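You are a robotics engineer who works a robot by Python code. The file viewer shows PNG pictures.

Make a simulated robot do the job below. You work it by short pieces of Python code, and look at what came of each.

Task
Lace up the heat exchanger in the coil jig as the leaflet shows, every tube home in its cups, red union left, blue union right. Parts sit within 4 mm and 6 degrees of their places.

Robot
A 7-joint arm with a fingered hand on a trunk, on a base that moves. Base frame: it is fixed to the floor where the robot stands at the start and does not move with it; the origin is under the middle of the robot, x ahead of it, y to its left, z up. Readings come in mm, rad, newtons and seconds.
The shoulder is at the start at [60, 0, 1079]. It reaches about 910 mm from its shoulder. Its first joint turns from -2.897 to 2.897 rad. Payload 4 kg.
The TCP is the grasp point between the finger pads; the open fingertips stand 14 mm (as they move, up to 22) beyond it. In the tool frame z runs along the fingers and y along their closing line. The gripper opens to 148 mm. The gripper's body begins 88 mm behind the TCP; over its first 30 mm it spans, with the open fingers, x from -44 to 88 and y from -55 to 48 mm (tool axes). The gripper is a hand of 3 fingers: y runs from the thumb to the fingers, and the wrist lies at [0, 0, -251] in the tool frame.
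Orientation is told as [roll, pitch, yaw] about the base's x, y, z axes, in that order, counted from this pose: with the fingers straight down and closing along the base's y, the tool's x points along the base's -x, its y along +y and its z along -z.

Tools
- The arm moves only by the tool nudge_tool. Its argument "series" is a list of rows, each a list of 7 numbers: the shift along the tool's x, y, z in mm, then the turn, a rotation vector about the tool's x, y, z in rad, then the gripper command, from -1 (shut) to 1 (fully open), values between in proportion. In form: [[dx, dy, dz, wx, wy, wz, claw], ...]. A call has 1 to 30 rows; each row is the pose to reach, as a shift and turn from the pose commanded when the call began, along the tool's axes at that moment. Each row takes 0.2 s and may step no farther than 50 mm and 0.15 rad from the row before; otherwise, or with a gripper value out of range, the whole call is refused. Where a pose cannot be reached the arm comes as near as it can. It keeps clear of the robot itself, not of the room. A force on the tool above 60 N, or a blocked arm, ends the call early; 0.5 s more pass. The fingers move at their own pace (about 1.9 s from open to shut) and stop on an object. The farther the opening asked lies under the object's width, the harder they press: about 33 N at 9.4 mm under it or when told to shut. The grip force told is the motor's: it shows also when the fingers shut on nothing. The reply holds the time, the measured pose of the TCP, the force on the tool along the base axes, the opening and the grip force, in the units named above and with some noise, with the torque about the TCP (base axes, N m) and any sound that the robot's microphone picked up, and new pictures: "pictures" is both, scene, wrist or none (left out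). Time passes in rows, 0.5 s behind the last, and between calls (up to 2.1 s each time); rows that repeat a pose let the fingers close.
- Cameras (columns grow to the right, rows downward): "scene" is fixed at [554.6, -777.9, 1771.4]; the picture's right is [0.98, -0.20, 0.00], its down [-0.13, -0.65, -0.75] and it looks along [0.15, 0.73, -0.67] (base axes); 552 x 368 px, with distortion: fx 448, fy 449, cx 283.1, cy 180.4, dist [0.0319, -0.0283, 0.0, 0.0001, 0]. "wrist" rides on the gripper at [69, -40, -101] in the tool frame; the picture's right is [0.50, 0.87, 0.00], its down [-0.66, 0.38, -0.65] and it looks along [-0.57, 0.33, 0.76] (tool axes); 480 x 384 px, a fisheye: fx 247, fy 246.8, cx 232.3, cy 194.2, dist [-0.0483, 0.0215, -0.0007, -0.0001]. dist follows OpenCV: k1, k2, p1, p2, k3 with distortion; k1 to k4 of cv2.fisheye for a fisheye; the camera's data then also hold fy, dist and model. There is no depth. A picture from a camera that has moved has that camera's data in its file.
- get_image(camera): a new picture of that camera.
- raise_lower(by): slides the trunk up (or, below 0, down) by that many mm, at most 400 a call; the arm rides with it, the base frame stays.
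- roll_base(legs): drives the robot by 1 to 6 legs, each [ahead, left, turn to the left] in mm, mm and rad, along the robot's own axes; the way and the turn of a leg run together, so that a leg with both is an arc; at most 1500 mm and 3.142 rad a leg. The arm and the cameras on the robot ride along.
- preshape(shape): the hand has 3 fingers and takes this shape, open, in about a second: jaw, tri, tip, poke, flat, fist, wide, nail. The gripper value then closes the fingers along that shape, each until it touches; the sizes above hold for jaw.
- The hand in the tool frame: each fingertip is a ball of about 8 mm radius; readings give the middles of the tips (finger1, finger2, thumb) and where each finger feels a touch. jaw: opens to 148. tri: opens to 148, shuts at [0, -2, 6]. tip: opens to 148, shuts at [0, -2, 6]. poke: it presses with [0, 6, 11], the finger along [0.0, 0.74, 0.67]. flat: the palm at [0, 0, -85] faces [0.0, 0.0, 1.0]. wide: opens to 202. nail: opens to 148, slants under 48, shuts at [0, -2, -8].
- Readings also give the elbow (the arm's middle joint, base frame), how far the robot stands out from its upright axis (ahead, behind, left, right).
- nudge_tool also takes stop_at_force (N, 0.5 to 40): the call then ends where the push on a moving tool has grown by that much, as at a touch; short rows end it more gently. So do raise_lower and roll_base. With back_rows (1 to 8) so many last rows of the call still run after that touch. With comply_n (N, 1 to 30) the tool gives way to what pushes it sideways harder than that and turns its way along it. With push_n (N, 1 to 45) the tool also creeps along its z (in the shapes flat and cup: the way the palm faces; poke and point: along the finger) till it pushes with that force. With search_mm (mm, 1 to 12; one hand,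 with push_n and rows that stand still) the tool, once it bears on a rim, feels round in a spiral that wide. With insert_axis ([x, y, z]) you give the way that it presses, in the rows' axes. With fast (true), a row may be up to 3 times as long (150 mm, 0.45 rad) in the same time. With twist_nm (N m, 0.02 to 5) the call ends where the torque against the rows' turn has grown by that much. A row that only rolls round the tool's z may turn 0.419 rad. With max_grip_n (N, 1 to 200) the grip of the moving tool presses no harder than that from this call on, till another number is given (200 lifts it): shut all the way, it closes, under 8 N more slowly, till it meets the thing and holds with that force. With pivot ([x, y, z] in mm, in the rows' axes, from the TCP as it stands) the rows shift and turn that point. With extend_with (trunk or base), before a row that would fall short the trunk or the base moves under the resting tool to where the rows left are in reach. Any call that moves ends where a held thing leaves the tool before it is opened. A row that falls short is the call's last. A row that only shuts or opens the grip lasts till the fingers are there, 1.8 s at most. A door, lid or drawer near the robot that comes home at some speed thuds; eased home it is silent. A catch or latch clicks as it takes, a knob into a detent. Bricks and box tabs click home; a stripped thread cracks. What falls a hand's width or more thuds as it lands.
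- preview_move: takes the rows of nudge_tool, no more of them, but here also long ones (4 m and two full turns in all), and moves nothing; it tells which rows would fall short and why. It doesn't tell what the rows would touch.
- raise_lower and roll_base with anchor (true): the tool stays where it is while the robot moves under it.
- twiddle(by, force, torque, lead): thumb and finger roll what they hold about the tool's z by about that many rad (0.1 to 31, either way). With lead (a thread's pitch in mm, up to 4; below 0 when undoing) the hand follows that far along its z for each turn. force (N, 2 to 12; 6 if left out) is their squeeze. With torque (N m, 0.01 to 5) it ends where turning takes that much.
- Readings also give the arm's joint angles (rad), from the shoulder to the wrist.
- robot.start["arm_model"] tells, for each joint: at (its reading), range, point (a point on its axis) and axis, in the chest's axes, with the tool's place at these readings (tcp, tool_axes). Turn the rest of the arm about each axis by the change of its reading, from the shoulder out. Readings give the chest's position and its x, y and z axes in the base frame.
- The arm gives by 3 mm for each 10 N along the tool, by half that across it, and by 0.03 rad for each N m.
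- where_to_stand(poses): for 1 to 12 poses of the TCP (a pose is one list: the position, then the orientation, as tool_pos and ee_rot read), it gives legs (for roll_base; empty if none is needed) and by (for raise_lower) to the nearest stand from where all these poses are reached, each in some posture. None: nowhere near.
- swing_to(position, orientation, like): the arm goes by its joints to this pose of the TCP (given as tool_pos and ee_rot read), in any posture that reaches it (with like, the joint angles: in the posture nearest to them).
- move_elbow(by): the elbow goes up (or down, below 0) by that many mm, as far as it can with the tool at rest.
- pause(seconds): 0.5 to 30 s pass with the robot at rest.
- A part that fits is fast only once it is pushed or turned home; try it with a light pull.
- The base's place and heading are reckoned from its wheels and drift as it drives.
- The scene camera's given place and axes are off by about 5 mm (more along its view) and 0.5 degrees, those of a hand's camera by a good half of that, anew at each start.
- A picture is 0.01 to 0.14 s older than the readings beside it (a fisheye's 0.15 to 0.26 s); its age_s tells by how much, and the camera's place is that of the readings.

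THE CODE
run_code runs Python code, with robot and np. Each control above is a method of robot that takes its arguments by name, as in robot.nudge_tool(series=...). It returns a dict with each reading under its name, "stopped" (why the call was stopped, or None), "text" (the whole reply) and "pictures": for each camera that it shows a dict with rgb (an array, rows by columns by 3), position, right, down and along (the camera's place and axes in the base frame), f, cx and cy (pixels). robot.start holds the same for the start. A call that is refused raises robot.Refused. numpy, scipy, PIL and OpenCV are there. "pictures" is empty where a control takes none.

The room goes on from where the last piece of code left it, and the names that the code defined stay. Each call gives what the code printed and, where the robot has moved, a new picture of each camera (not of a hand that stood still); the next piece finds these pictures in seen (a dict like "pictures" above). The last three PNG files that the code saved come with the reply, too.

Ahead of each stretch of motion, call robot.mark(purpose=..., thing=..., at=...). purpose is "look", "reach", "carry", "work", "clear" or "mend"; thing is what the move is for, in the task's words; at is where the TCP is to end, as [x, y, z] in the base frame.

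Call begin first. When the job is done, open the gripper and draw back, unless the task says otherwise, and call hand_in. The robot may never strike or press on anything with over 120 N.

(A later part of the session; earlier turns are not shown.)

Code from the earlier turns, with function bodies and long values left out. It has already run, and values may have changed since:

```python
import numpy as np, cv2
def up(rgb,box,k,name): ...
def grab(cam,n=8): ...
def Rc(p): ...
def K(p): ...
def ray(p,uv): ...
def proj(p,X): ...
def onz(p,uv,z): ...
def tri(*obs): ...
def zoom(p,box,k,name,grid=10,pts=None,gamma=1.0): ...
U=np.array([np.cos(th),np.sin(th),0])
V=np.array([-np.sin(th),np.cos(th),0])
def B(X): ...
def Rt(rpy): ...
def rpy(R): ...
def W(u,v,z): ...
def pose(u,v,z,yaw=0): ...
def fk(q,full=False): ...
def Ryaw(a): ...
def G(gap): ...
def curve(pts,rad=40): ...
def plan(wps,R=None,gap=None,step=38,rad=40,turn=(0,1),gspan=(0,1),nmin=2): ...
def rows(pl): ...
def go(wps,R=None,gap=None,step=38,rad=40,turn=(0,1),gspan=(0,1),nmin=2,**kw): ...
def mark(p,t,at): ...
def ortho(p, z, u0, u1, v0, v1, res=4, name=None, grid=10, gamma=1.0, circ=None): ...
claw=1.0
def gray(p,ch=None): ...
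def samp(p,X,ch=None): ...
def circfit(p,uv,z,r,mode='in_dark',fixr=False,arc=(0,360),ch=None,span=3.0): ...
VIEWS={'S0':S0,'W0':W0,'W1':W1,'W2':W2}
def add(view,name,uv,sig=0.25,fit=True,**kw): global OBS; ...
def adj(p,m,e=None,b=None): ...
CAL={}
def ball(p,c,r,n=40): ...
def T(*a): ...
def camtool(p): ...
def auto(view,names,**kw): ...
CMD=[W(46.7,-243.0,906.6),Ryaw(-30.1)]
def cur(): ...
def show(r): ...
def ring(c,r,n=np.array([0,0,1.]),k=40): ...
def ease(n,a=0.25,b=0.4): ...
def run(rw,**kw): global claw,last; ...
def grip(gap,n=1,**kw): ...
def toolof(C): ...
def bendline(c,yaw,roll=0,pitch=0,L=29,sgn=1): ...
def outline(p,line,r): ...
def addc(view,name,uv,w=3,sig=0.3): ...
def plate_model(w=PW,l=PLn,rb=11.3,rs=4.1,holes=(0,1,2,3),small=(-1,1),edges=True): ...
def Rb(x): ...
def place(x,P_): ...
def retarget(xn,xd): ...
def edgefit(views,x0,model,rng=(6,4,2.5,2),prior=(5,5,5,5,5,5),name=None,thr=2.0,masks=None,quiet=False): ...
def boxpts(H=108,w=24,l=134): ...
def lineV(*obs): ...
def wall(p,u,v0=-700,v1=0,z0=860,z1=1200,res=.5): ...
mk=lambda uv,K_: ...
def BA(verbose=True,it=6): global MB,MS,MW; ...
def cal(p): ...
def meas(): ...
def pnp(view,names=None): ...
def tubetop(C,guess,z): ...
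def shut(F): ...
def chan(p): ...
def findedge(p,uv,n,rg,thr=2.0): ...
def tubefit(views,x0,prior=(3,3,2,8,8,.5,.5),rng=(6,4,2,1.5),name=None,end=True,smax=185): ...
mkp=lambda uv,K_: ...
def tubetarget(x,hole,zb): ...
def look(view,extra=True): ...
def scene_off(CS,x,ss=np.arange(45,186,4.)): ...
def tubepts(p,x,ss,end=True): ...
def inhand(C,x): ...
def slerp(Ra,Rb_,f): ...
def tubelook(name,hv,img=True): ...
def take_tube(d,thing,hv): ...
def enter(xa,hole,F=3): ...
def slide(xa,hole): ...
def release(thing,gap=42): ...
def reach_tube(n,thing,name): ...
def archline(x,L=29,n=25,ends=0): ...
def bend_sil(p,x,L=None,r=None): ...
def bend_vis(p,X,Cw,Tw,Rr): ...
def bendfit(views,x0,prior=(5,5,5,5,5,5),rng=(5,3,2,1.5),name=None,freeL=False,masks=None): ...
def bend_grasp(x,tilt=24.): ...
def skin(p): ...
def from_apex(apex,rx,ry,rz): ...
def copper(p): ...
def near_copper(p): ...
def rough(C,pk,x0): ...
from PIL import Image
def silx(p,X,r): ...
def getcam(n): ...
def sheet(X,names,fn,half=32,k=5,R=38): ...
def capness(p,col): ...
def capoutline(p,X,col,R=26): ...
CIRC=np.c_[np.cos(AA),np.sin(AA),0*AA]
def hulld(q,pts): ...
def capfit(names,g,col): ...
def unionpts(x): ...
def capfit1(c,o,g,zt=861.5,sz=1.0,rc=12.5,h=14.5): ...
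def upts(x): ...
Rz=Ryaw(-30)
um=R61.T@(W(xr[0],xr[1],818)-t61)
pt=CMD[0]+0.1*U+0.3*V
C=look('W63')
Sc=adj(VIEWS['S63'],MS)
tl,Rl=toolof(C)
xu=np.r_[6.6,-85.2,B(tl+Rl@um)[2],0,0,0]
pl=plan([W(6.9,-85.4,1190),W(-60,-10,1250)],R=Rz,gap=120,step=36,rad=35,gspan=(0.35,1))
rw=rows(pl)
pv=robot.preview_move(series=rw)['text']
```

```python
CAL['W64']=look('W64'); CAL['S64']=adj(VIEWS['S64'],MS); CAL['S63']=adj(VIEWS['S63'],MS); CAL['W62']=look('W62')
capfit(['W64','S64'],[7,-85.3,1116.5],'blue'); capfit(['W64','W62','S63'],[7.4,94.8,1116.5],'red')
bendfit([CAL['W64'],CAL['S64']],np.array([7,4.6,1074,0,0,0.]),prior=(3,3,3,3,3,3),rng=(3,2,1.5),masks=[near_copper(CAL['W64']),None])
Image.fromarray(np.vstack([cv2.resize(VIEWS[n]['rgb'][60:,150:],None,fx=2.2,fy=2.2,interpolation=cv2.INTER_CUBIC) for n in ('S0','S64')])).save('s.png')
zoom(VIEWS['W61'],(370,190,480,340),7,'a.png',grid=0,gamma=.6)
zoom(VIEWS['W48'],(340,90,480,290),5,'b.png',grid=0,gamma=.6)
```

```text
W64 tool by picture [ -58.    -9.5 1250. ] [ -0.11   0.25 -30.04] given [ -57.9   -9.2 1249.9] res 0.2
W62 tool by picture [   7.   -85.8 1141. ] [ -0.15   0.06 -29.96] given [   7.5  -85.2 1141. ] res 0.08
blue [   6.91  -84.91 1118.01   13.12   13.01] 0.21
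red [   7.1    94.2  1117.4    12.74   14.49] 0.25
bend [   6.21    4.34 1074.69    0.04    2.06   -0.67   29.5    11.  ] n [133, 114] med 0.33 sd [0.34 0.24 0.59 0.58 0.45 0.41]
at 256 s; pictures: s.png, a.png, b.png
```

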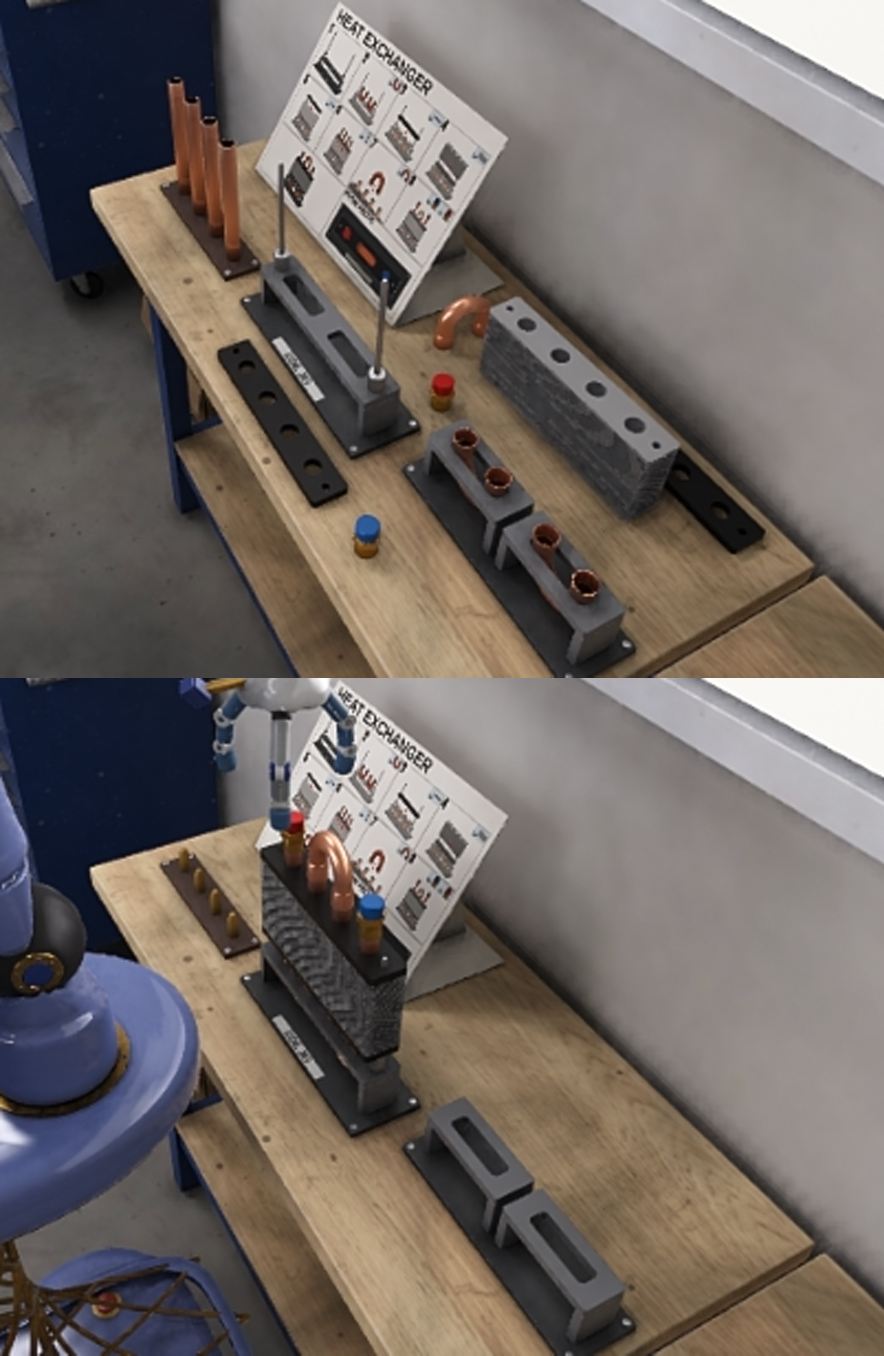

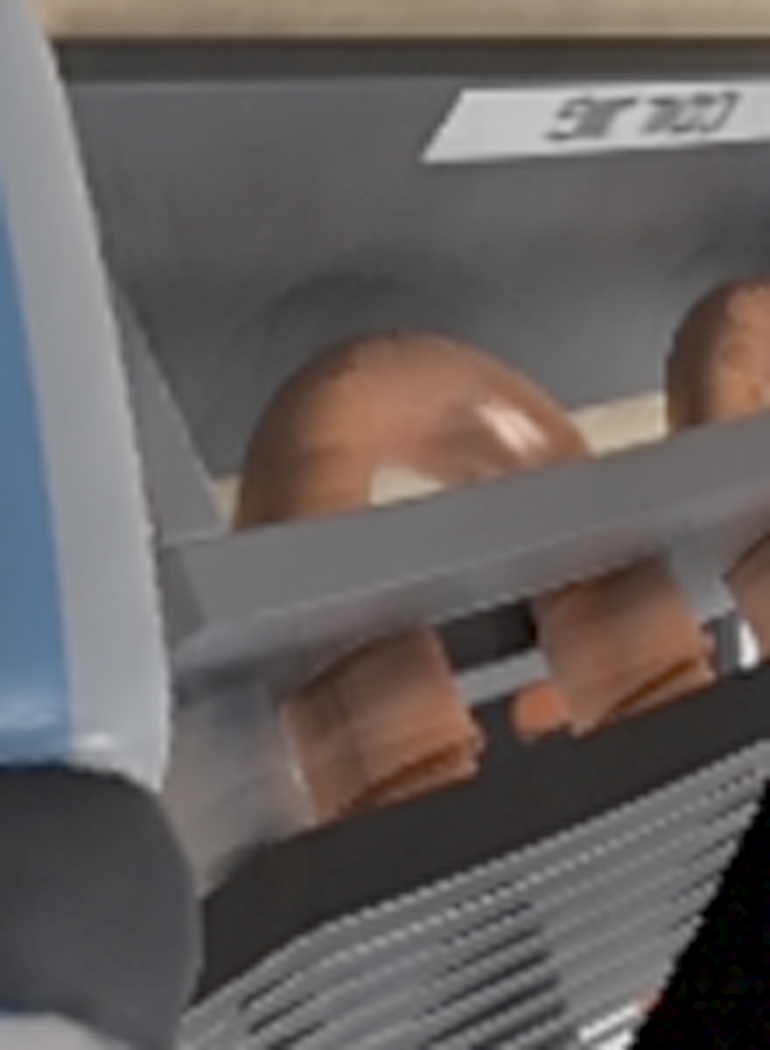

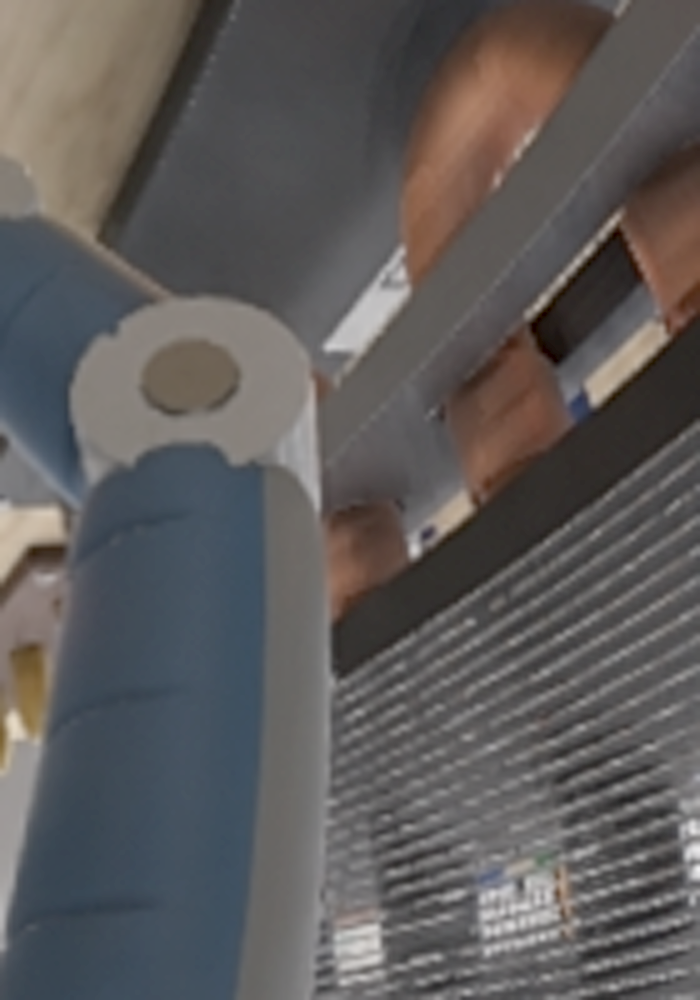

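Request:
hand_in()

```text
Handed in.
```

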